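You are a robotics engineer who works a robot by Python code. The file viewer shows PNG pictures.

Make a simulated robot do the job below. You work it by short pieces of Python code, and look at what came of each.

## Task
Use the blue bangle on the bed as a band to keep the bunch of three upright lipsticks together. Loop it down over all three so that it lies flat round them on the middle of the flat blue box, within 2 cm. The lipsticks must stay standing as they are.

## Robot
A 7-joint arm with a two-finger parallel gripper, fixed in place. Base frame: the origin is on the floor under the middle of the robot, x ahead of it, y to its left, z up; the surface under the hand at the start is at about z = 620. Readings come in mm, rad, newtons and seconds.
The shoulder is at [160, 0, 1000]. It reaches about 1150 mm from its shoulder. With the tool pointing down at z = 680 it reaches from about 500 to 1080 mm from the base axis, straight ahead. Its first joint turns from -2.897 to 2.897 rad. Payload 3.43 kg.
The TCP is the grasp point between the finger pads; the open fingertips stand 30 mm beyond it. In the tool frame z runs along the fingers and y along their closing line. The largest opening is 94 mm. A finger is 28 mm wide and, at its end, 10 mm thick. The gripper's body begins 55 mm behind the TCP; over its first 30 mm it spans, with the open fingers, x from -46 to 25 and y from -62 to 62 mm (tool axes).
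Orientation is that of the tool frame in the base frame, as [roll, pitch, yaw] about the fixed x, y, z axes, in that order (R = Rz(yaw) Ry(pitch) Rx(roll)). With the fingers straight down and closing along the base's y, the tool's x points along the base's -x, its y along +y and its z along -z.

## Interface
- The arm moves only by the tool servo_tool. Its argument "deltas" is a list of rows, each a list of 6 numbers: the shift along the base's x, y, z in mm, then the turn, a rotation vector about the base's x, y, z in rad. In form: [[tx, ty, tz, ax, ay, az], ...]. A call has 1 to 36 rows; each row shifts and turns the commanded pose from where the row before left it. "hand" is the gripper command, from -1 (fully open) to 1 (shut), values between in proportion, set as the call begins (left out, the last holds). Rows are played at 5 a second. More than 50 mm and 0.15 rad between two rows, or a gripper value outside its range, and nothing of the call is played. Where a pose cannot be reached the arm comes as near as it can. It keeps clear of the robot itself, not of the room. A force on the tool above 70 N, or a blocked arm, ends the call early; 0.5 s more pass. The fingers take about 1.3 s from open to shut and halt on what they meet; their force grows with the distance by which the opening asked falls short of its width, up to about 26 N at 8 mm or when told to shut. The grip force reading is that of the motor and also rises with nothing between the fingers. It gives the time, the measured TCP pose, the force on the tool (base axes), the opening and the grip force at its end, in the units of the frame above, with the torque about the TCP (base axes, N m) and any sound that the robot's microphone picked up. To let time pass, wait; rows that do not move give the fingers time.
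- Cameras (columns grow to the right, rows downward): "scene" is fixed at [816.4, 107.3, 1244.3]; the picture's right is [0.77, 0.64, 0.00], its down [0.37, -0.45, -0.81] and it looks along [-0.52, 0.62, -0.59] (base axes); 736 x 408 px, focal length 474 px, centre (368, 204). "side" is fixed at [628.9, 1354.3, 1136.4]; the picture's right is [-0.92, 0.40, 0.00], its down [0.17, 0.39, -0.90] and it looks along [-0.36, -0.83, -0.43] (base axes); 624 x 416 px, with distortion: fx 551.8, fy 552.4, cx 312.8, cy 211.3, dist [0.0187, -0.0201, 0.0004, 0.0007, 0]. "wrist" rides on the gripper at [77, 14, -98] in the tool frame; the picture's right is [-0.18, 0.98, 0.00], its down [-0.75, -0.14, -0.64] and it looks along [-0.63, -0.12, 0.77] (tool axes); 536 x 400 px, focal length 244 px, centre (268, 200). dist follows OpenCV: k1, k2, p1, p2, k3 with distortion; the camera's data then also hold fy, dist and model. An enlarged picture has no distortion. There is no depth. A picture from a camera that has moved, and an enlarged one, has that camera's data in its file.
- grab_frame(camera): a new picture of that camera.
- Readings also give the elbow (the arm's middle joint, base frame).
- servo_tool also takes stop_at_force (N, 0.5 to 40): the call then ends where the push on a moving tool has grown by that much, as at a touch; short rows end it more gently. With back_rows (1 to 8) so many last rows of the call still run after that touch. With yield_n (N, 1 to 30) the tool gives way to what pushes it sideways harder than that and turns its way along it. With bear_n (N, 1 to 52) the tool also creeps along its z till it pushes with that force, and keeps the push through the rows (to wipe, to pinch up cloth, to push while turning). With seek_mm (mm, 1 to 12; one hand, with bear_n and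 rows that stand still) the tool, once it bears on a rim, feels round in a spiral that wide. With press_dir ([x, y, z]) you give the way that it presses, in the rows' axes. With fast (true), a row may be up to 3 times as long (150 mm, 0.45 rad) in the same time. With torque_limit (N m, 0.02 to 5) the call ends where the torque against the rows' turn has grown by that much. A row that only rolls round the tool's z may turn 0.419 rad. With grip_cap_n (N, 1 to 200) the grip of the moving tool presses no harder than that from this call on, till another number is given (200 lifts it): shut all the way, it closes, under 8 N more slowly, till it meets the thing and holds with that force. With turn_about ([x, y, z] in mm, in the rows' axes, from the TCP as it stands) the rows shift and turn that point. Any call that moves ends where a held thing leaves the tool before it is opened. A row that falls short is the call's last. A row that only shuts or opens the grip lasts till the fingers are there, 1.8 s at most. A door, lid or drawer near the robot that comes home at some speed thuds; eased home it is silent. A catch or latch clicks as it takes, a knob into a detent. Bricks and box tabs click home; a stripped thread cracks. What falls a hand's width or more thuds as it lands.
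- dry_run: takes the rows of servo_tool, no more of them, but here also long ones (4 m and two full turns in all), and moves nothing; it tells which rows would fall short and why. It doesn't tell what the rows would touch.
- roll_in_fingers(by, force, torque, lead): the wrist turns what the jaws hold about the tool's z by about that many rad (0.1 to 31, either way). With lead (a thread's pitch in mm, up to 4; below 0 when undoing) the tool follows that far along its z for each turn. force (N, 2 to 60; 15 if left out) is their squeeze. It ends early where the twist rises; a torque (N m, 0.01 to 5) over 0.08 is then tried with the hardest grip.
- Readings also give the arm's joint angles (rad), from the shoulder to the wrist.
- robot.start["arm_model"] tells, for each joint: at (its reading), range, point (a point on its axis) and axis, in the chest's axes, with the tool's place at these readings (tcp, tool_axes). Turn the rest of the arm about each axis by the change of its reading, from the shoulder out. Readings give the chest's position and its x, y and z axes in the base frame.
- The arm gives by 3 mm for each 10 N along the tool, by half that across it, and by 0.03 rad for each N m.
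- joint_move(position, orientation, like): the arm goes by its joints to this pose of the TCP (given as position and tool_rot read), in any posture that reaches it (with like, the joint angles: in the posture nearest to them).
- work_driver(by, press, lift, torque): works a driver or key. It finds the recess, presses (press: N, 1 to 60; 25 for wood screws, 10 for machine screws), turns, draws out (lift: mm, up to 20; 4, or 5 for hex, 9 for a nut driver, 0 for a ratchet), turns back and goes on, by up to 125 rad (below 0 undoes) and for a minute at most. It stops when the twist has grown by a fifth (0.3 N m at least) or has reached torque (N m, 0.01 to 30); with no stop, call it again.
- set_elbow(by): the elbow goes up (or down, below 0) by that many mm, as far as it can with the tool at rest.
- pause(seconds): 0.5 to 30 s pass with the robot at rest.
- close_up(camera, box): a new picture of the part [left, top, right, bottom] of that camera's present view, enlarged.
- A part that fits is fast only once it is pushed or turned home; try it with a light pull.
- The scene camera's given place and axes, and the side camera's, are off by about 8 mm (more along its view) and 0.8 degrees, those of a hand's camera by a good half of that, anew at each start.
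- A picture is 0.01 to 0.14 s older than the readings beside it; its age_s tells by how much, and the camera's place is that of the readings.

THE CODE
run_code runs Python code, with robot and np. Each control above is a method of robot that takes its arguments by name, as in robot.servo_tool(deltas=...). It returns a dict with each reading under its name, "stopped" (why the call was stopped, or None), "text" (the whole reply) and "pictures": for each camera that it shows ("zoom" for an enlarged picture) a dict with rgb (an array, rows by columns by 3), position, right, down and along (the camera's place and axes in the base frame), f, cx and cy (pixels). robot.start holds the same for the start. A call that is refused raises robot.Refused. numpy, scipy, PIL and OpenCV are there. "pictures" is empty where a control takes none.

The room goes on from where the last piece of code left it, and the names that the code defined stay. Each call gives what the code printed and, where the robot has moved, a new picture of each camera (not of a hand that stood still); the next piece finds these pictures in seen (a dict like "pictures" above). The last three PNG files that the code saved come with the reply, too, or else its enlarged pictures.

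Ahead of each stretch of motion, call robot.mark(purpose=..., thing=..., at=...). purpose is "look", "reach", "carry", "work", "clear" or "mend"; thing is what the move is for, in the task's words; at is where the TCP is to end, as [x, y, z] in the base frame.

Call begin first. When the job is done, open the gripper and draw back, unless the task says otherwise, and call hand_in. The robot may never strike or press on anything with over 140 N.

Request:
begin()

```text
The code runs in /workdir/runs/start0.
time: 0.0
position: [69.8, 585.5, 842.7]
tool_rot: [3.141, -0.001, -3.141]
force: [0.1, 0.5, -0.2]
moment: [0.0, 0.01, -0.03]
gripper_width: 94.0
gripper_force: 0.2
joint angles: [-1.695, 0.585, 0.038, 1.965, -0.038, 0.592, 1.758]
elbow: [122.3, 311.1, 1392.5]
chest position: [160.1, 0.4, 998.2]
chest axes: [[1.0, -0.0002, -0.0002], [0.0002, 1.0, -0.0001], [0.0002, 0.0001, 1.0]]
at 0 s; pictures: scene, wrist, side
```

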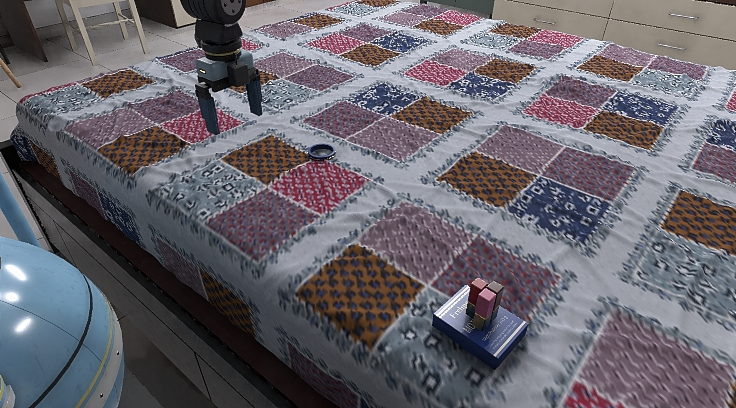

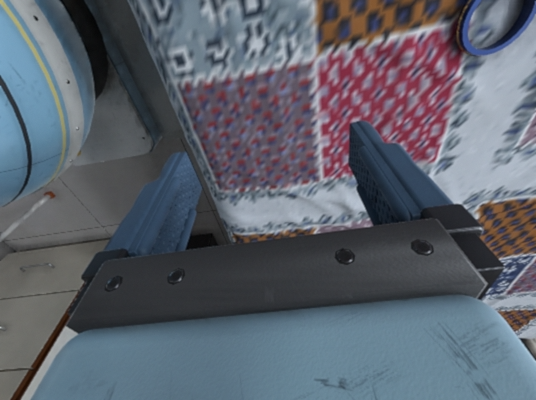

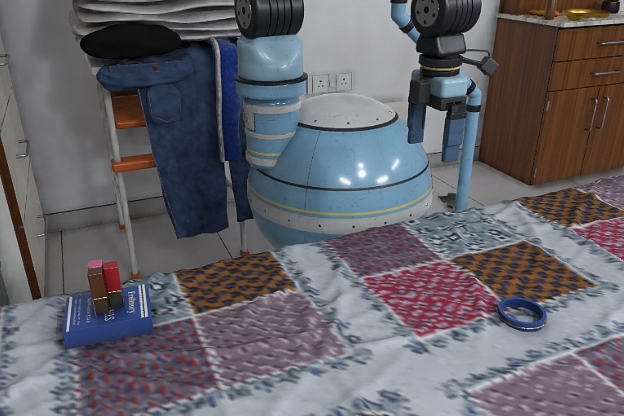

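```python
from PIL import Image
print({k:v for k,v in robot.start.items() if k not in('pictures',)})
for c,p in robot.start['pictures'].items():
    print(c,{k:v for k,v in p.items() if k!='rgb'})
def cu(cam,box,name):
    r=robot.close_up(camera=cam,box=box)
    p=r['pictures']['zoom']
    Image.fromarray(p['rgb']).save(name+'.png')
    print(name,p['rgb'].shape,{k:v for k,v in p.items() if k!='rgb'})
    return p
z1=cu('scene',[420,260,540,380],'z1')
z2=cu('side',[50,245,170,355],'z2')
z3=cu('side',[485,280,565,345],'z3')
```

```text
{'stopped': None, 'text': 'time: 0.0\nposition: [69.8, 585.5, 842.7]\ntool_rot: [3.141, -0.001, -3.141]\nforce: [0.1, 0.5, -0.2]\nmoment: [0.0, 0.01, -0.03]\ngripper_width: 94.0\ngripper_force: 0.2\njoint angles: [-1.695, 0.585, 0.038, 1.965, -0.038, 0.592, 1.758]\nelbow: [122.3, 311.1, 1392.5]\nchest position: [160.1, 0.4, 998.2]\nchest axes: [[1.0, -0.0002, -0.0002], [0.0002, 1.0, -0.0001], [0.0002, 0.0001, 1.0]]', 'time': 0.0, 'position': [69.8, 585.5, 842.7], 'tool_rot': [3.141, -0.001, -3.141], 'force': [0.1, 0.5, -0.2], 'moment': [0.0, 0.01, -0.03], 'gripper_width': 94.0, 'gripper_force': 0.2, 'joint angles': [-1.695, 0.585, 0.038, 1.965, -0.038, 0.592, 1.758], 'elbow': [122.3, 311.1, 1392.5], 'chest position': [160.1, 0.4, 998.2], 'chest axes': [[1.0, -0.0002, -0.0002], [0.0002, 1.0, -0.0001], [0.0002, 0.0001, 1.0]], 'arm_model': {'at': [-1.69402, 0.58469, 0.03805, 1.96576, -0.03805, 0.59114, 1.75755], 'range': [[-2.86234, 2.86234], [-1.46608, 2.05949], [-2.56563, 2.56563], [0.03491, 2.56563], [-2.86234, 2.86234], [-2.00713, 2.00713], [-3.00197, 3.00197]], 'point': [[-0.2, -0.1, -158.5], [-0.2, -0.1, 1.5], [-10.4, 81.8, 126.1], [-40.1, 308.0, 393.3], [-59.7, 420.8, 299.9], [-90.7, 585.5, 50.5], [-90.6, 585.5, -19.5]], 'axis': [[0.0002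, 0.0001, -1.0], [-0.9924, -0.123, -0.0002], [-0.0681, 0.5477, 0.8339], [-0.9878, -0.1543, 0.0207], [-0.103, 0.5482, -0.83], [-0.9827, -0.1854, -0.0005], [0.0004, 0.0006, -1.0]], 'slides': [False, False, False, False, False, False, False], 'tcp': [-90.6, 585.6, -154.5], 'tool_axes': [[-1.0, 0.0003, -0.0004], [0.0003, 1.0, 0.0006], [0.0004, 0.0006, -1.0]]}}
scene {'position': array([ 816.4,  107.3, 1244.3]), 'right': array([0.7715, 0.6362, 0.    ]), 'down': array([ 0.3734, -0.4528, -0.8097]), 'along': array([-0.5151,  0.6247, -0.5869]), 'f': 473.8, 'cx': 368.0, 'cy': 204.0, 'age_s': 0.097}
wrist {'position': array([ -7.4, 600. , 939.8]), 'right': array([0.1849, 0.9827, 0.0016]), 'down': array([ 0.7537, -0.1429,  0.6415]), 'along': array([ 0.6307, -0.1173, -0.7671]), 'f': 244.1, 'cx': 268.0, 'cy': 200.0, 'age_s': 0.043}
side {'position': array([ 628.9, 1354.3, 1136.4]), 'right': array([-0.9177,  0.3972,  0.    ]), 'down': array([ 0.1697,  0.3921, -0.9041]), 'along': array([-0.3591, -0.8298, -0.4272]), 'f': 551.8, 'cx': 312.8, 'cy': 211.3, 'fy': 552.4, 'dist': array([ 0.0187, -0.0201,  0.0004,  0.0007,  0.    ]), 'model': 'radial', 'age_s': 0.096}
z1 (408, 736, 3) {'position': array([ 816.4,  107.3, 1244.3]), 'right': array([0.7715, 0.6362, 0.    ]), 'down': array([ 0.3734, -0.4528, -0.8097]), 'along': array([-0.5151,  0.6247, -0.5869]), 'f': 1611.0, 'cx': -12.8, 'cy': -190.4, 'age_s': 0.097}
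z2 (414, 624, 3) {'position': array([ 628.9, 1354.3, 1136.4]), 'right': array([-0.9177,  0.3972,  0.    ]), 'down': array([ 0.1697,  0.3921, -0.9041]), 'along': array([-0.3591, -0.8298, -0.4272]), 'f': 2082.1, 'cx': 1075.5, 'cy': -126.5, 'age_s': 0.096}
z3 (414, 624, 3) {'position': array([ 628.9, 1354.3, 1136.4]), 'right': array([-0.9177,  0.3972,  0.    ]), 'down': array([ 0.1697,  0.3921, -0.9041]), 'along': array([-0.3591, -0.8298, -0.4272]), 'f': 3524.2, 'cx': -1038.0, 'cy': -436.3, 'age_s': 0.096}
at 0 s; pictures: z1.png, z2.png, z3.png
```

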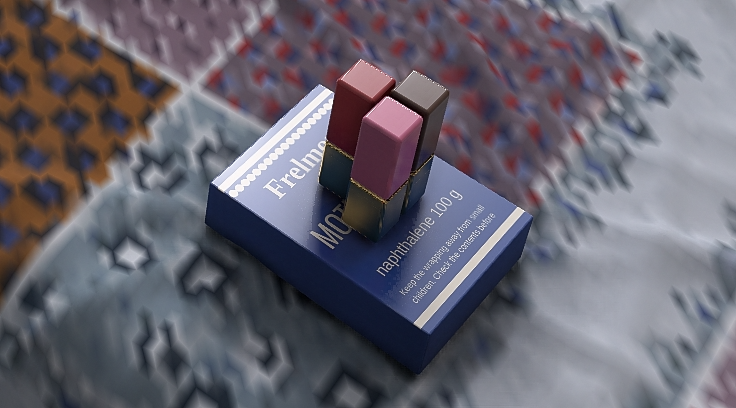

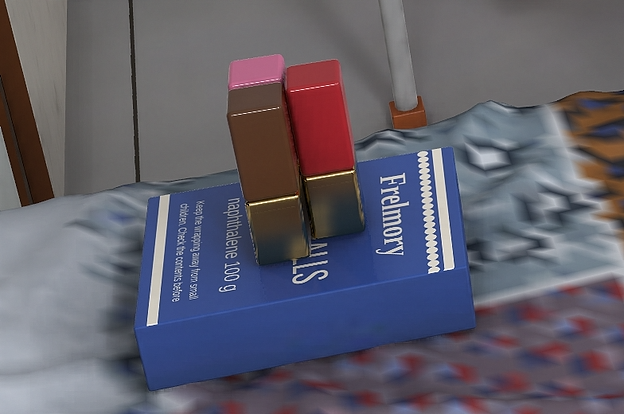

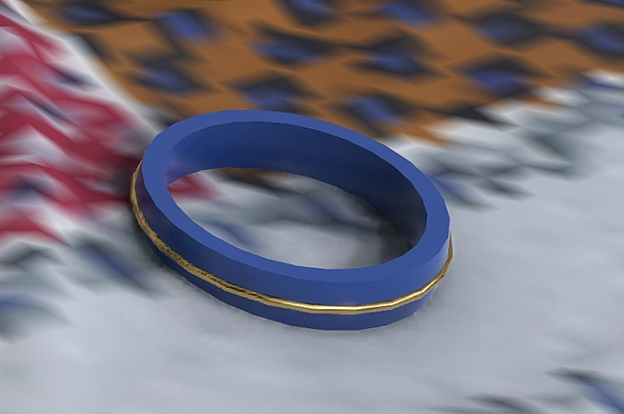

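```python
z4=cu('scene',[290,135,352,170],'z4')
z5=cu('wrist',[440,0,536,72],'z5')
z6=cu('scene',[445,270,525,338],'z6')
```

```text
z4 (408, 736, 3) {'position': array([ 816.4,  107.3, 1244.3]), 'right': array([0.7715, 0.6362, 0.    ]), 'down': array([ 0.3734, -0.4528, -0.8097]), 'along': array([-0.5151,  0.6247, -0.5869]), 'f': 5523.5, 'cx': 915.9, 'cy': 804.3, 'age_s': 0.097}
z5 (400, 536, 3) {'position': array([ -7.4, 600. , 939.8]), 'right': array([0.1849, 0.9827, 0.0016]), 'down': array([ 0.7537, -0.1429,  0.6415]), 'along': array([ 0.6307, -0.1173, -0.7671]), 'f': 1356.1, 'cx': -952.9, 'cy': 1111.1, 'age_s': 0.043}
z6 (408, 736, 3) {'position': array([ 816.4,  107.3, 1244.3]), 'right': array([0.7715, 0.6362, 0.    ]), 'down': array([ 0.3734, -0.4528, -0.8097]), 'along': array([-0.5151,  0.6247, -0.5869]), 'f': 2843.0, 'cx': -334.0, 'cy': -396.0, 'age_s': 0.097}
at 0 s; pictures: z4.png, z5.png, z6.png
```

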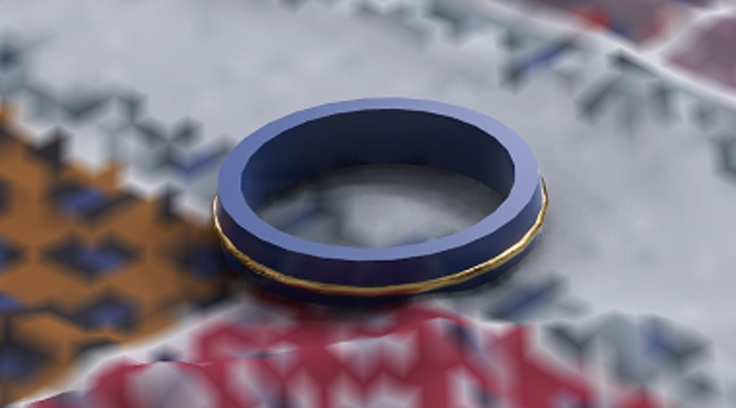

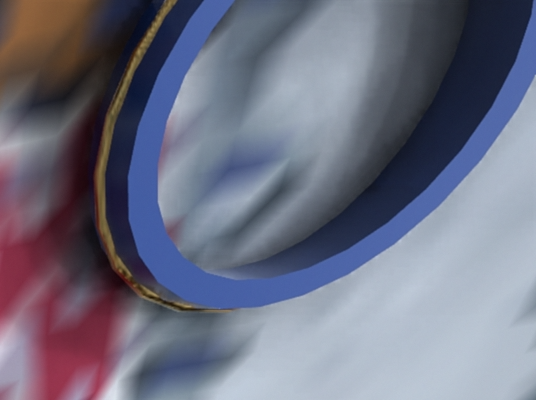

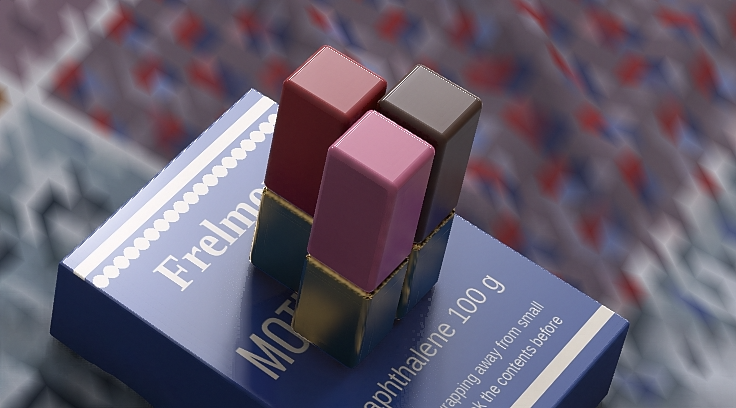

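```python
from scipy.optimize import least_squares
from scipy.spatial.transform import Rotation as Rot
import cv2
def ray(p,u,v):
    d=p['along']+p['right']*(u-p['cx'])/p['f']+p['down']*(v-p['cy'])/p.get('fy',p['f'])
    return np.array(p['position'],float),d/np.linalg.norm(d)
def proj(p,X):
    X=np.atleast_2d(X)-p['position']
    z=X@p['along']
    return np.stack([p['cx']+p['f']*(X@p['right'])/z,p['cy']+p.get('fy',p['f'])*(X@p['down'])/z],1)
def tri(*obs):
    A=np.zeros((3,3));b=np.zeros(3);R=[]
    for p,u,v in obs:
        o,d=ray(p,u,v);M=np.eye(3)-np.outer(d,d);A+=M;b+=M@o;R.append((o,M))
    X=np.linalg.solve(A,b)
    return X.round(1),[round(float(np.linalg.norm(M@(X-o))),1) for o,M in R]
def onz(p,u,v,z):
    o,d=ray(p,u,v);return o+d*(z-o[2])/d[2]
print('bangle',tri((z3,296,196),(z4,378,178)))
print('red',tri((z6,335,81),(z2,314,75)))
print('brown',tri((z6,431,102),(z2,255,97)))
print('pink',tri((z6,382,147),(z2,257,69)))
# box top corners
print('c1',tri((z1,321,85),(z2,469,267)))
print('c2',tri((z1,211,183),(z2,453,147)))
print('c3',tri((z1,424,338),(z2,148,197)))
print('c4',tri((z1,533,216),(z2,135,329)))
print('c4b',tri((z1,520,259),(z2,149,390)))
```

```text
bangle (array([ 60.2, 844.4, 646.7]), [4.6, 4.6])
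red (array([622.8, 607.7, 726.5]), [0.5, 0.5])
brown (array([644.8, 616.2, 726.7]), [0.3, 0.3])
pink (array([642.6, 594.8, 726.7]), [0.4, 0.4])
c1 (array([580.9, 656.6, 657.6]), [0.2, 0.2])
c2 (array([573.6, 567.7, 657.8]), [0.5, 0.5])
c3 (array([691.6, 554.5, 656.7]), [1.6, 1.6])
c4 (array([699. , 646.1, 657.2]), [0.9, 0.9])
c4b (array([699.2, 644.7, 628.2]), [0.9, 0.9])
at 0 s; pictures: none, as the robot has not moved
```

```python
z7=cu('scene',[170,45,290,140],'z7')
z8=cu('side',[385,70,495,170],'z8')
z9=cu('wrist',[130,90,450,300],'z9')
tcp=np.array(robot.start['position'])
for p in (z7,z8,z9):
    print(proj(p,[tcp+[0,47,-30],tcp+[0,-47,-30],tcp+[0,57,-30],tcp+[0,-57,-30]]).round(1))
```

```text
z7 (408, 736, 3) {'position': array([ 816.4,  107.3, 1244.3]), 'right': array([0.7715, 0.6362, 0.    ]), 'down': array([ 0.3734, -0.4528, -0.8097]), 'along': array([-0.5151,  0.6247, -0.5869]), 'f': 2035.0, 'cx': 960.7, 'cy': 682.9, 'age_s': 0.097}
z8 (414, 624, 3) {'position': array([ 628.9, 1354.3, 1136.4]), 'right': array([-0.9177,  0.3972,  0.    ]), 'down': array([ 0.1697,  0.3921, -0.9041]), 'along': array([-0.3591, -0.8298, -0.4272]), 'f': 2289.1, 'cx': -214.4, 'cy': 584.8, 'age_s': 0.096}
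z9 (400, 536, 3) {'position': array([ -7.4, 600. , 939.8]), 'right': array([0.1849, 0.9827, 0.0016]), 'down': array([ 0.7537, -0.1429,  0.6415]), 'along': array([ 0.6307, -0.1173, -0.7671]), 'f': 408.9, 'cx': 231.2, 'cy': 208.4, 'age_s': 0.043}
[[451.2 330.8]
 [284.  403.5]
 [467.7 323.6]
 [265.  411.8]]
[[338.1 376.8]
 [211.5 309.7]
 [352.8 384.6]
 [199.2 303.2]]
[[363.3 128. ]
 [107.6 169.6]
 [392.9 123.2]
 [ 82.6 173.7]]
at 0 s; pictures: z7.png, z8.png, z9.png
```

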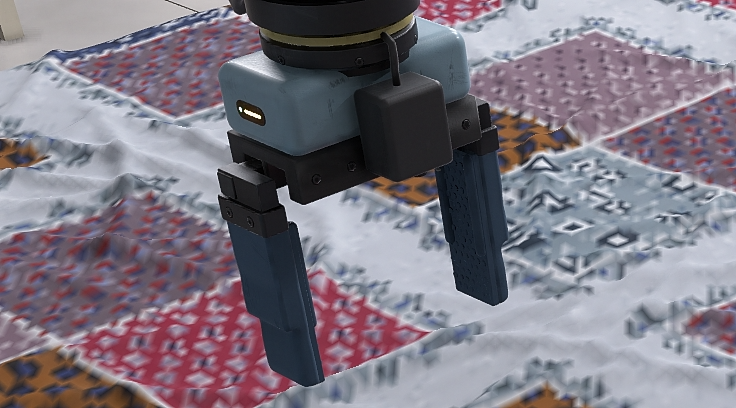

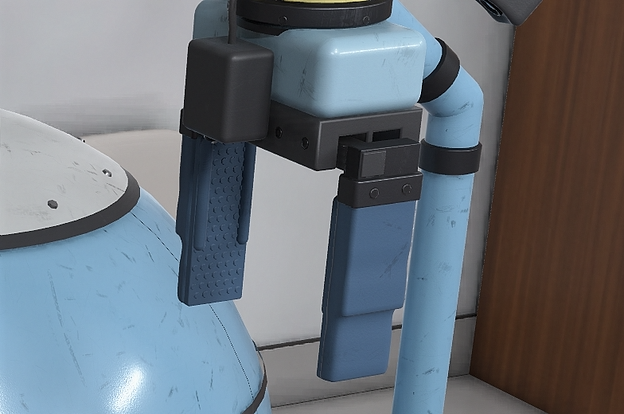

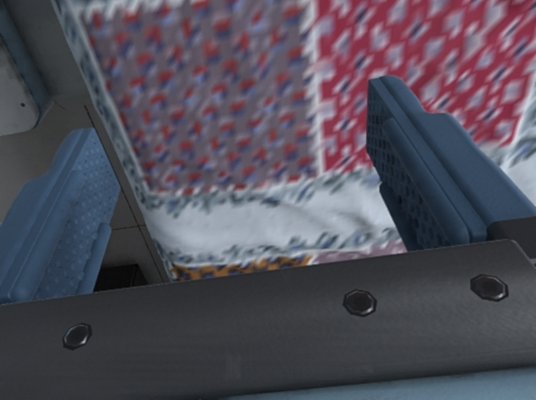

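```python
w1=cu('wrist',[330,105,420,195],'w1')
w2=cu('wrist',[125,140,215,230],'w2')
s1=cu('scene',[195,90,275,140],'s1')
```

```text
w1 (400, 536, 3) {'position': array([ -7.4, 600. , 939.8]), 'right': array([0.1849, 0.9827, 0.0016]), 'down': array([ 0.7537, -0.1429,  0.6415]), 'along': array([ 0.6307, -0.1173, -0.7671]), 'f': 1084.9, 'cx': -207.6, 'cy': 422.2, 'age_s': 0.043}
w2 (400, 536, 3) {'position': array([ -7.4, 600. , 939.8]), 'right': array([0.1849, 0.9827, 0.0016]), 'down': array([ 0.7537, -0.1429,  0.6415]), 'along': array([ 0.6307, -0.1173, -0.7671]), 'f': 1084.9, 'cx': 703.6, 'cy': 266.7, 'age_s': 0.043}
s1 (408, 736, 3) {'position': array([ 816.4,  107.3, 1244.3]), 'right': array([0.7715, 0.6362, 0.    ]), 'down': array([ 0.3734, -0.4528, -0.8097]), 'along': array([-0.5151,  0.6247, -0.5869]), 'f': 3866.5, 'cx': 1453.3, 'cy': 930.2, 'age_s': 0.097}
at 0 s; pictures: w1.png, w2.png, s1.png
```

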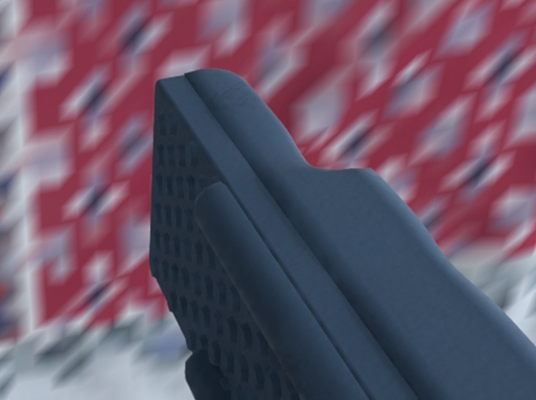

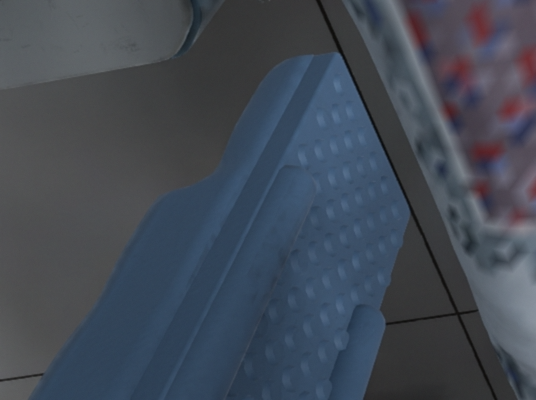

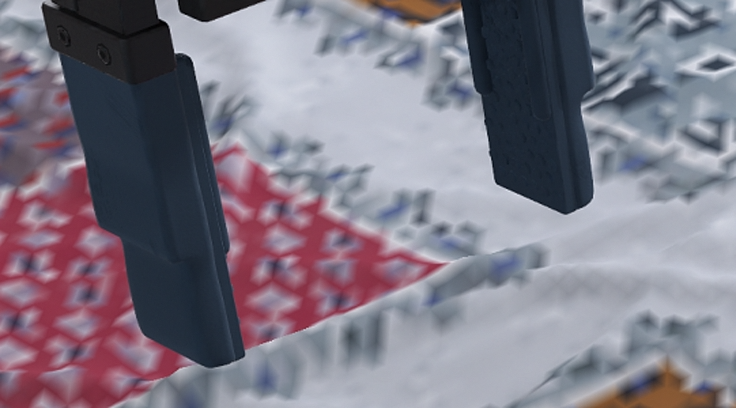

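```python
from scipy.ndimage import map_coordinates, gaussian_filter
def refine(img,pts,nrm,w=5,sig=1.0):
    im=gaussian_filter(img.astype(float),(sig,sig,0))
    t=np.arange(-w,w+.01,.25);out=[];st=[]
    for p,n in zip(pts,nrm):
        q=p[None]+t[:,None]*n[None]
        if q[:,0].min()<1 or q[:,1].min()<1 or q[:,0].max()>img.shape[1]-2 or q[:,1].max()>img.shape[0]-2:
            out.append(p*np.nan);st.append(0);continue
        v=np.stack([map_coordinates(im[...,c],[q[:,1],q[:,0]],order=1) for c in range(3)],1)
        g=np.linalg.norm(v[4:]-v[:-4],axis=1);i=g.argmax()
        out.append(q[i+2]);st.append(g[i])
    return np.array(out),np.array(st)
def ell_pts(e,n=90):
    (cx,cy),(a,b),th=e;th=np.radians(th);t=np.linspace(0,2*np.pi,n,endpoint=False)
    R=np.array([[np.cos(th),-np.sin(th)],[np.sin(th),np.cos(th)]])
    P=np.stack([a/2*np.cos(t),b/2*np.sin(t)],1)@R.T+[cx,cy]
    N=np.stack([b*np.cos(t),a*np.sin(t)],1)@R.T
    return P,N/np.linalg.norm(N,axis=1)[:,None]
def fit_ell(img,seed,w=5):
    e=cv2.fitEllipse(np.array(seed,np.float32))
    for ww in (w,3,3):
        P,N=ell_pts(e);Q,s=refine(img,P,N,ww);ok=s>3
        Q=Q[ok];e=cv2.fitEllipse(Q.astype(np.float32))
        PP,_=ell_pts(e,3000);d=np.linalg.norm(Q[:,None]-PP[None],axis=2).min(1)
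        Q=Q[d<max(1.2,np.percentile(d,75))];e=cv2.fitEllipse(Q.astype(np.float32))
    return Q,e
def show(img,sets,name,sc=1.5):
    im=cv2.resize(img,None,fx=sc,fy=sc,interpolation=cv2.INTER_CUBIC).copy()
    cols=[(255,0,0),(0,255,0),(255,255,0),(0,255,255),(255,0,255),(255,128,0)]
    for i,S in enumerate(sets):
        for p in S:
            if np.isfinite(p).all(): cv2.circle(im,(int(round((p[0]+.5)*sc-.5)),int(round((p[1]+.5)*sc-.5))),1,cols[i%6],-1)
    Image.fromarray(im).save(name+'.png')
o3,e=fit_ell(z3['rgb'],[(143,165),(150,143),(175,123),(210,113),(250,111),(300,116),(350,131),(400,157),(435,190),(449,222),(440,251),(410,273),(370,281),(330,283),(280,276),(230,258),(185,230),(155,200)]);print(e)
i3,e=fit_ell(z3['rgb'],[(165,178),(175,146),(210,125),(250,121),(300,127),(350,142),(400,173),(428,220),(410,252),(370,266),(335,268),(280,261),(230,243),(185,210)]);print(e)
o4,e=fit_ell(z4['rgb'],[(217,185),(240,142),(300,110),(380,97),(460,107),(520,137),(540,172),(520,215),(460,247),(370,261),(290,249),(235,220)]);print(e)
i4,e=fit_ell(z4['rgb'],[(241,183),(262,146),(310,119),(380,109),(450,117),(500,143),(515,173),(495,210),(440,238),(370,247),(300,236),(255,212)]);print(e)
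o5,e=fit_ell(z5['rgb'],[(203,2),(170,55),(143,115),(130,175),(132,235),(155,281),(200,305),(250,307),(300,295),(350,273),(400,238),(460,181),(510,112),(534,72)]);print(e)
i5,e=fit_ell(z5['rgb'],[(234,2),(195,58),(170,115),(158,170),(162,225),(185,260),(230,279),(280,275),(330,257),(400,207),(460,143),(505,80),(531,15)]);print(e)
show(z3['rgb'],[o3,i3],'a');show(z4['rgb'],[o4,i4],'b');show(z5['rgb'],[o5,i5],'c')
```

```text
((295.37078857421875, 195.5379638671875), (159.93087768554688, 314.57421875), 103.95081329345703)
((294.83935546875, 194.77024841308594), (136.9102325439453, 268.8812561035156), 103.92266845703125)
((377.5600891113281, 178.5716094970703), (162.4102325439453, 321.3551940917969), 87.27787780761719)
((377.53924560546875, 178.11383056640625), (138.84970092773438, 274.6429443359375), 87.32490539550781)
((349.5826416015625, 69.11103820800781), (315.80889892578125, 571.485107421875), 41.094886779785156)
((346.5767822265625, 75.15148162841797), (269.65020751953125, 487.3387756347656), 41.056121826171875)
at 0 s; pictures: a.png, b.png, c.png
```

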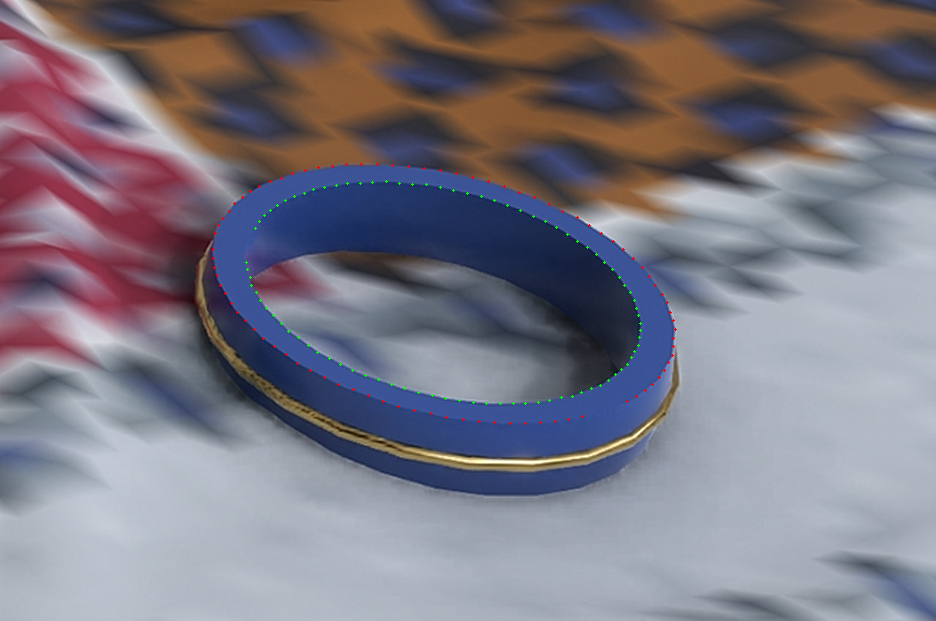

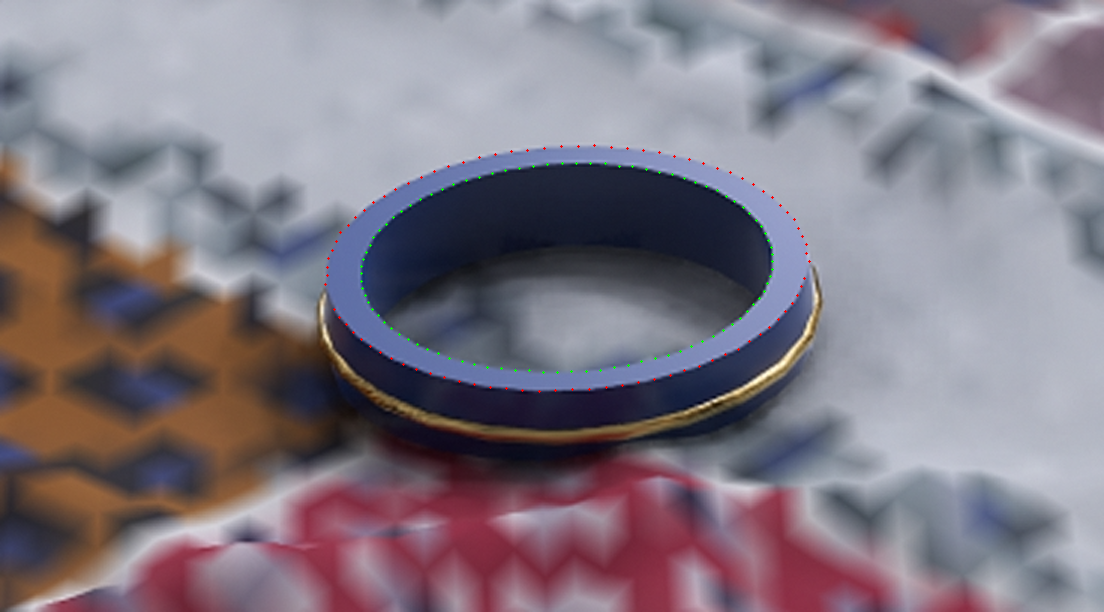

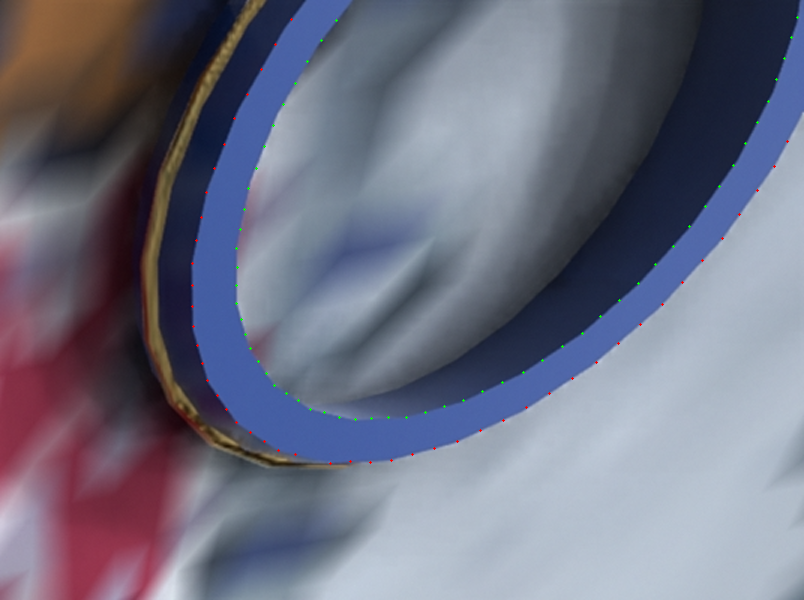

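```python
def corr(p,c):
    B=np.stack([p['right'],p['down'],p['along']],1)
    B2=B@Rot.from_rotvec(c[3:]).as_matrix()
    q=dict(p);q['position']=p['position']+B@c[:3];q['right'],q['down'],q['along']=B2.T
    q['cx']=p['cx']-.5;q['cy']=p['cy']-.5
    return q
def rays(p,UV):
    UV=np.atleast_2d(UV)
    return p['along'][None]+np.outer((UV[:,0]-p['cx'])/p['f'],p['right'])+np.outer((UV[:,1]-p['cy'])/p['f'],p['down'])
def circ_res(p,UV,C,n,r):
    d=rays(p,UV);t=((C-p['position'])@n)/(d@n);X=p['position']+d*t[:,None]
    v=X-C;v/=np.linalg.norm(v,axis=1)[:,None];Y=C+r*v
    a=proj(p,Y);b=proj(p,Y+np.cross(n,v)*.1);T=b-a;T/=np.linalg.norm(T,axis=1)[:,None]
    e=UV-a
    return e[:,0]*T[:,1]-e[:,1]*T[:,0]
def Rt(r): return Rot.from_euler('xyz',r['tool_rot']).as_matrix()
def tp(r,v): return np.array(r['position'])+Rt(r)@np.array(v,float)
S=robot.start
CI={'scene':0,'side':1,'wrist':2}
# finger observations: (cam,pic,reading,(sx,sy),uv,sigma)
FO=[('wrist',w1,S,(1,1),(156,80),2),('wrist',w1,S,(-1,1),(151,274),3),('wrist',w2,S,(1,-1),(339,52),2),('wrist',w2,S,(-1,-1),(410,212),3),
('scene',s1,S,(1,1),(495,183),2),('scene',s1,S,(-1,1),(566,214),2),('scene',s1,S,(-1,-1),(245,356),2),
('side',z8,S,(-1,-1),(188,305),2),('side',z8,S,(1,-1),(242,298),2),('side',z8,S,(-1,1),(317,375),2)]
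PO={'red':[('scene',z6,(335,81),2),('side',z2,(314,75),2)],
'brown':[('scene',z6,(431,102),2),('side',z2,(255,97),2)],
'pink':[('scene',z6,(382,147),2),('side',z2,(257,69),2)],
'c1':[('scene',z1,(321,85),2),('side',z2,(469,267),2)],
'c2':[('scene',z1,(211,183),2),('side',z2,(453,147),2)],
'c3':[('scene',z1,(424,338),3),('side',z2,(148,197),2)],
'c4':[('scene',z1,(533,216),2),('side',z2,(135,329),2)],
'c4b':[('scene',z1,(520,259),3),('side',z2,(149,390),2)]}
CO=[('side',z3,o3,0),('side',z3,i3,1),('scene',z4,o4,0),('scene',z4,i4,1),('wrist',z5,o5,0),('wrist',z5,i5,1)]
def nv(a): 
    n=np.array([a[0],a[1],1.]);return n/np.linalg.norm(n)
def BA(verbose=True):
    names=list(PO)
    x0=np.concatenate([np.zeros(18),[60,844,646,0,0,35,30],[13.5,30]]+[tri(*[(p,*uv) for c,p,uv,s in PO[k]])[0] for k in names])
    def res(x,parts=False):
        c=x[:18].reshape(3,6);R={}
        R['prior']=np.concatenate([c[0]/[5,5,8,.009,.009,.009],c[1]/[5,5,8,.009,.009,.009],c[2]/[3,3,4,.005,.005,.005],[(x[25]-13.5)/.7,(x[26]-30)/.5]])
        R['fing']=np.concatenate([(proj(corr(p,c[CI[k]]),tp(r,[s[0]*x[25],s[1]*r['gripper_width']/2,x[26]]))[0]-uv)/sg for k,p,r,s,uv,sg in FO])
        R['circ']=np.concatenate([circ_res(corr(p,c[CI[k]]),UV,x[18:21],nv(x[21:23]),x[23+j])/2 for k,p,UV,j in CO])
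        for i,nm in enumerate(names):
            R[nm]=np.concatenate([(proj(corr(p,c[CI[k]]),x[27+3*i:30+3*i])[0]-uv)/sg for k,p,uv,sg in PO[nm]])
        return R if parts else np.concatenate(list(R.values()))
    s=least_squares(res,x0,x_scale='jac');x=s.x
    sd=np.sqrt(np.diag(np.linalg.inv(s.jac.T@s.jac)))
    if verbose:
        np.set_printoptions(suppress=True,precision=3,linewidth=150)
        print('cams',x[:18].reshape(3,6),sd[:18].reshape(3,6));print('bangle',x[18:25],sd[18:25]);print('fing',x[25:27])
        R=res(x,True);print('fing res',R['fing'].round(1),'circ rms',R['circ'].std()*2)
        for i,nm in enumerate(names): print(nm,x[27+3*i:30+3*i].round(1),sd[27+3*i:30+3*i].round(1),R[nm].round(1))
    return x,{nm:x[27+3*i:30+3*i] for i,nm in enumerate(names)}
X,PT=BA()
```

```text
cams [[-7.717 -1.705  5.046 -0.017 -0.005 -0.   ]
 [ 2.195  1.84  16.757  0.    -0.001 -0.004]
 [-2.135  3.95   1.518  0.004  0.009 -0.002]] [[2.633 3.125 4.113 0.003 0.003 0.004]
 [3.247 3.145 4.07  0.003 0.003 0.003]
 [0.533 0.646 0.606 0.004 0.003 0.002]]
bangle [ 52.793 828.736 633.742   0.006   0.006  34.648  29.629] [0.789 1.066 1.241 0.004 0.003 0.15  0.131]
fing [13.697 30.01 ]
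fing res [-0.1  0.8 -0.6 -1.2  0.  -0.3  0.5  0.9 -1.  -0.4 -0.8 -0.1  1.3 -0.   0.7  0.5  0.4  0.2 -0.2 -0.1] circ rms 0.3425768957806417
red [616.  597.3 716.9] [2.4 2.  2. ] [ 0.  0.  0. -0.]
brown [637.9 606.  717.2] [2.5 2.  2.1] [-0.1 -0.1 -0.2  0.1]
pink [635.8 584.7 717.2] [2.5 2.  2.1] [-0.1 -0.1 -0.2  0.1]
c1 [574.  644.8 647.3] [2.3 2.  2. ] [-0.9 -0.6 -0.7  0.4]
c2 [567.  556.7 647.9] [2.3 1.9 2. ] [-0.4 -0.3 -0.3  0.2]
c3 [685.3 544.7 647. ] [2.8 2.4 2.4] [ 0.9  0.4  0.6 -0.2]
c4 [692.1 635.4 647.3] [2.8 2.3 2.3] [ 0.2  0.1  0.1 -0. ]
c4b [692.5 633.7 618. ] [2.8 2.4 2.5] [-0. -0. -0.  0.]
at 0 s; pictures: none, as the robot has not moved
```

```python
cc=X[:18].reshape(3,6)
C=X[18:21]
p=corr(z3,cc[1]);v=p['position']-C;v[2]=0;v/=np.linalg.norm(v)
for h in (0,11,12,13,14): print(h,proj(p,C+v*34.65-[0,0,h]))
R0=Rot.from_euler('xyz',[np.pi,0,np.pi])
cmdP=np.array(S['position'],float);cmdR=Rot.from_euler('xyz',S['tool_rot'])
def prof(n):
    t=np.linspace(0,1,n+1);return t*t*(3-2*t)
def rows_line(P0,R_0,P1,R_1,n):
    s=np.diff(prof(n));d=np.concatenate([np.array(P1)-P0,(R_1*R_0.inv()).as_rotvec()])
    return (s[:,None]*d[None]).tolist()
def brief(r): print({k:r[k] for k in ('time','position','tool_rot','force','moment','gripper_width','gripper_force','stopped')}, [l for l in r['text'].split('\n') if 'sound' in l.lower() or 'heard' in l.lower()])
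def go(P1,R_1=None,n=8,**kw):
    global cmdP,cmdR
    if R_1 is None:R_1=cmdR
    r=robot.servo_tool(deltas=rows_line(cmdP,cmdR,P1,R_1,n),**kw)
    cmdP=np.array(P1,float);cmdR=R_1;brief(r);return r
T=[52.8,828.7,690]
print(robot.dry_run(deltas=rows_line(cmdP,cmdR,T,R0,11))['text'])
robot.mark(purpose='reach',thing='blue bangle',at=[52.8,828.7,652.5])
r1=go(T,R0,11,hand=-1)
```

```text
0 [[277.569 272.627]]
11 [[269.837 311.448]]
12 [[269.138 314.955]]
13 [[268.44  318.459]]
14 [[267.743 321.958]]
every row is in reach
{'time': 2.7, 'position': [53.4, 827.1, 690.0], 'tool_rot': [3.141, -0.001, -3.141], 'force': [0.4, -0.1, -0.5], 'moment': [0.02, 0.02, 0.03], 'gripper_width': 94.0, 'gripper_force': 0.3, 'stopped': None} []
at 3 s; pictures: scene, wrist, side
```

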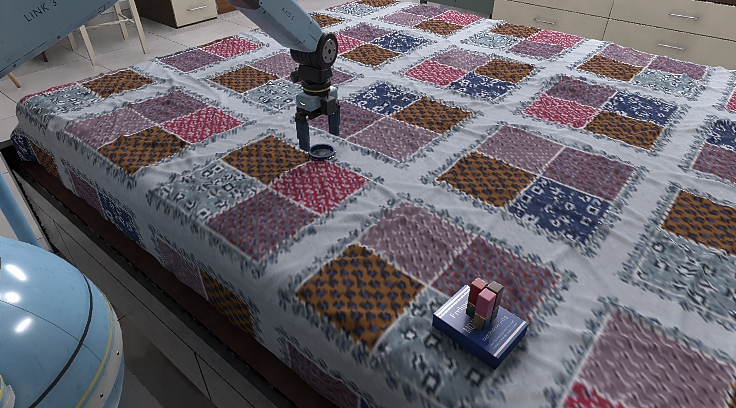

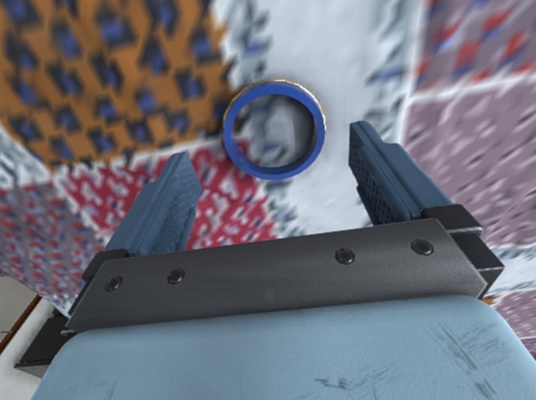

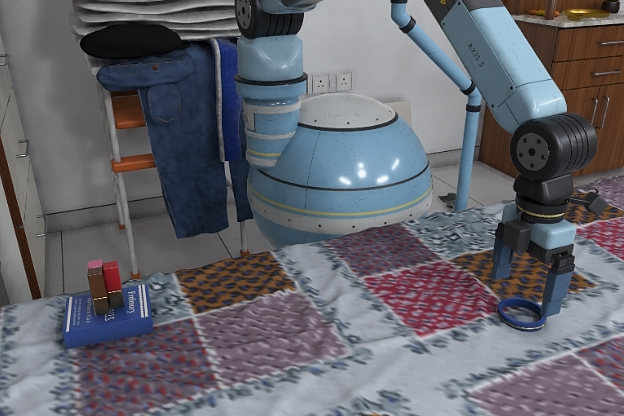

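```python
def cu(cam,box,name):
    r=robot.close_up(camera=cam,box=box)
    p=r['pictures']['zoom']
    Image.fromarray(p['rgb']).save(name+'.png')
    p['reading']={k:v for k,v in r.items() if k!='pictures'}
    print(name,p['position'],p['f'],r.get('position'),r.get('tool_rot'))
    return p
a1=cu('wrist',[200,70,350,190],'a1')
a2=cu('scene',[270,110,370,168],'a2')
a3=cu('side',[475,250,585,340],'a3')
```

```text
a1 [-23.4 842.5 787.8] 813.7 None None
a2 [ 816.4  107.3 1244.3] 3333.2 None None
a3 [ 628.9 1354.3 1136.4] 2546.5 None None
at 3 s; pictures: a1.png, a2.png, a3.png
```

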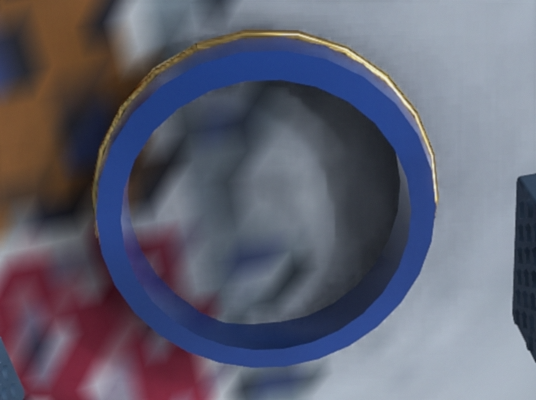

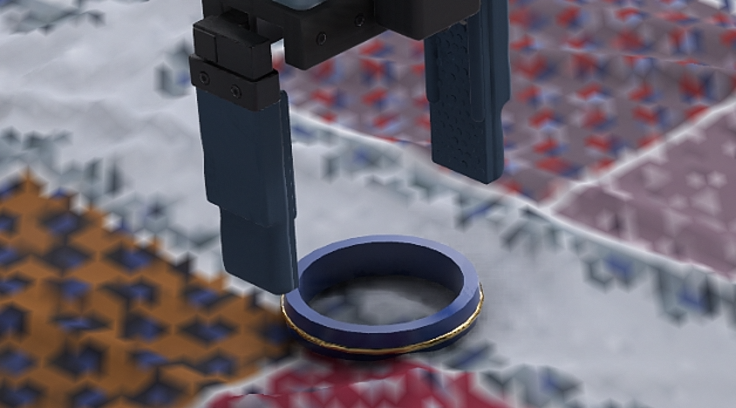

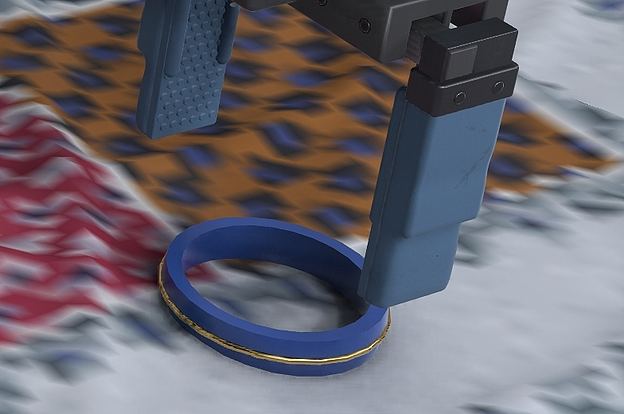

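```python
print(a1['reading'])
def circ3(C,n,r,m=40):
    a=np.cross(n,[0,1,0]);a/=np.linalg.norm(a);b=np.cross(n,a);t=np.linspace(0,2*np.pi,m,endpoint=False)
    return C+r*(np.outer(np.cos(t),a)+np.outer(np.sin(t),b))
p=corr(a1,cc[2])
po=proj(p,circ3(X[18:21],nv(X[21:23]),X[23]));pi=proj(p,circ3(X[18:21],nv(X[21:23]),X[24]))
oa,e=fit_ell(a1['rgb'],[(97,210),(115,138),(165,82),(270,52),(360,82),(415,140),(435,210),(415,285),(360,340),(270,367),(180,345),(118,290)]);print(e)
ia,e=fit_ell(a1['rgb'],[(122,212),(140,150),(185,103),(270,80),(345,103),(393,150),(411,212),(393,280),(345,328),(270,350),(190,330),(140,280)]);print(e)
show(a1['rgb'],[oa,ia,po,pi],'a')
CO+=[('wrist',a1,oa,0),('wrist',a1,ia,1)]
FO+=[('scene',a2,r1,(1,1),(432,161),2),('scene',a2,r1,(-1,1),(487,184),2),('side',a3,r1,(-1,-1),(153,138),2),('side',a3,r1,(1,-1),(215,123),2),('side',a3,r1,(-1,1),(358,294),2)]
X,PT=BA();cc=X[:18].reshape(3,6)
C=X[18:21]
show(z3['rgb'],[proj(corr(z3,cc[1]),circ3(C-[0,0,h],nv(X[21:23]),X[23],80)) for h in (0,12,14)],'b')
print(r1['pictures']['wrist']['position'],seen['wrist']['position'])
```

```text
{'stopped': None, 'text': '3.33 times; it has an f, cx and cy of its own', '3.33 times; it has an f, cx and cy of its own': ''}
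((265.349365234375, 208.72109985351562), (315.85821533203125, 339.4992370605469), 80.7342300415039)
((265.47222900390625, 214.4431915283203), (269.2110290527344, 289.65771484375), 81.78889465332031)
cams [[-12.814  -2.225  -1.802  -0.017   0.003  -0.005]
 [  0.025  -3.35   11.317  -0.005  -0.      0.   ]
 [ -2.931   3.216   0.316  -0.001   0.012   0.004]] [[1.758 2.464 1.458 0.002 0.001 0.003]
 [2.989 2.658 1.46  0.003 0.003 0.002]
 [0.296 0.54  0.481 0.003 0.002 0.001]]
bangle [ 54.688 831.243 633.554   0.      0.     34.812  29.779] [0.2   0.145 0.568 0.003 0.002 0.053 0.047]
fing [13.806 30.095]
fing res [-1.1  0.3 -1.  -1.7  1.9  0.6  1.9  1.3 -1.9 -0.4 -1.4  0.2  1.7 -0.7  0.6  0.1  0.4 -0.4 -0.3 -0.4 -1.6 -0.2 -1.3  0.1  0.2  1.2  1.1  0.  -1.1
 -1.4] circ rms 0.37795701266409787
red [619.4 596.7 719.1] [1.  1.7 1.8] [ 0.   0.   0.1 -0. ]
brown [641.5 605.4 719.5] [1.1 1.7 1.8] [-0.1 -0.1 -0.2  0.1]
pink [639.3 584.  719.5] [1.1 1.7 1.8] [-0.1 -0.  -0.1  0.1]
c1 [577.7 644.9 649.2] [1.1 1.7 1.8] [-0.9 -0.6 -0.7  0.4]
c2 [570.5 556.2 649.3] [1.2 1.6 1.7] [-0.4 -0.2 -0.3  0.2]
c3 [689.3 543.9 649. ] [1.3 2.  2.1] [ 0.8  0.4  0.5 -0.2]
c4 [696.5 635.1 649.7] [1.2 1.9 2.1] [ 0.  0.  0. -0.]
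c4b [696.9 633.6 620.2] [1.2 2.  2.2] [-0.1 -0.1 -0.1  0. ]
Traceback (most recent call last):
  File "code10", line 16, in <module>
    print(r1['pictures']['wrist']['position'],seen['wrist']['position'])
          ~~~~~~~~~~~~~~^^^^^^^^^
KeyError: 'wrist'
at 3 s; pictures: a.png, b.png
```

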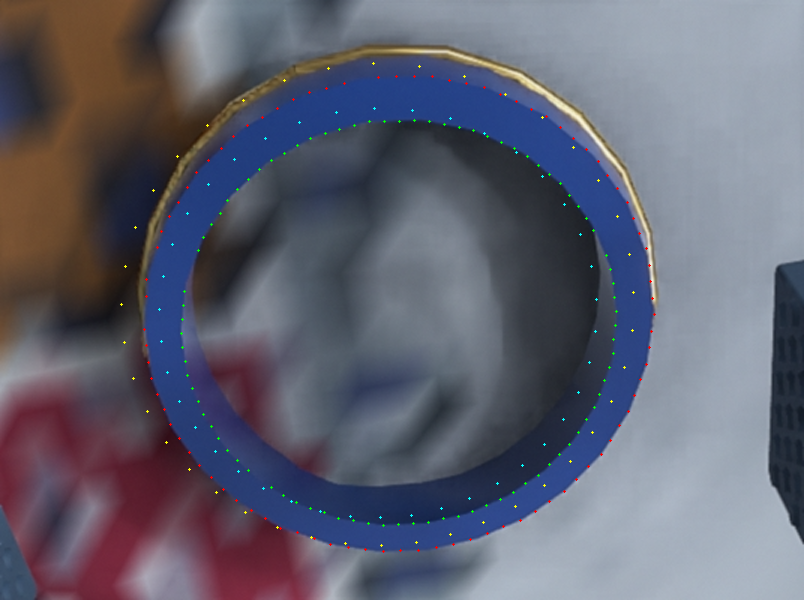

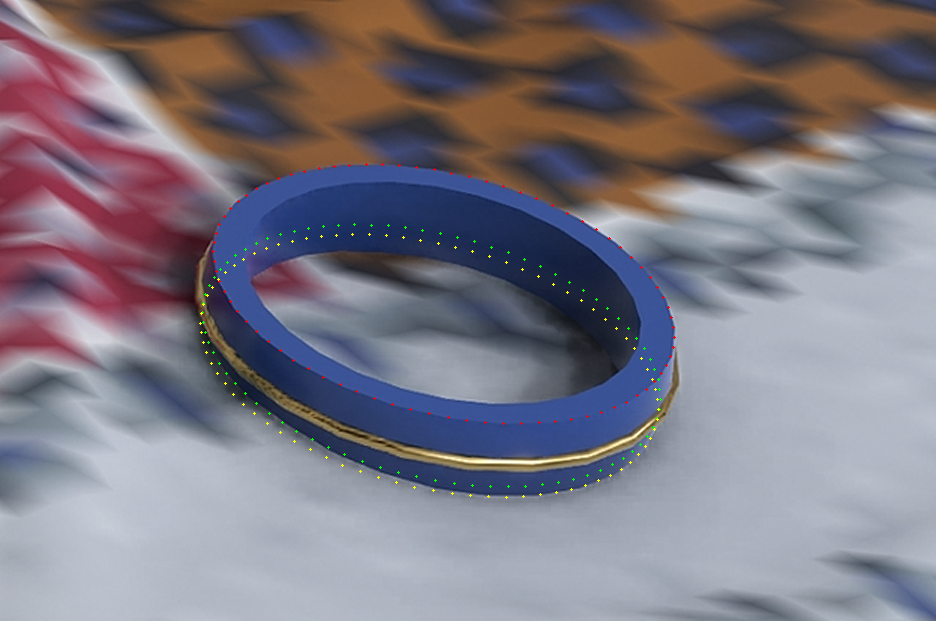

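```python
robot.mark(purpose='reach',thing='blue bangle',at=[54.3,831.2,652.5])
r2=go([54.3,831.2,652.5],R0,5)
if r2['stopped'] is None and abs(r2['force'][2])<4:
    r3=robot.servo_tool(deltas=[[0]*6],hand=1,grip_cap_n=14);brief(r3)
    b1=cu('wrist',[170,90,370,240],'b1')
    b2=cu('scene',[270,115,370,173],'b2')
    b3=cu('side',[475,260,585,350],'b3')
```

```text
{'time': 5.0, 'position': [55.0, 831.5, 653.1], 'tool_rot': [3.141, -0.001, -3.141], 'force': [0.3, 0.7, 0.2], 'moment': [-0.05, 0.0, 0.03], 'gripper_width': 94.0, 'gripper_force': 0.0, 'stopped': None} []
{'time': 6.8, 'position': [53.6, 832.0, 654.5], 'tool_rot': [-3.14, -0.003, -3.141], 'force': [0.1, 0.3, 0.9], 'moment': [-0.02, 0.01, 0.01], 'gripper_width': 70.0, 'gripper_force': 13.0, 'stopped': None} []
b1 [-23.  845.9 752.4] 651.0 None None
b2 [ 816.4  107.3 1244.3] 3333.2 None None
b3 [ 628.9 1354.3 1136.4] 2546.5 None None
at 7 s; pictures: scene, wrist, side, b1.png, b2.png, b3.png
```

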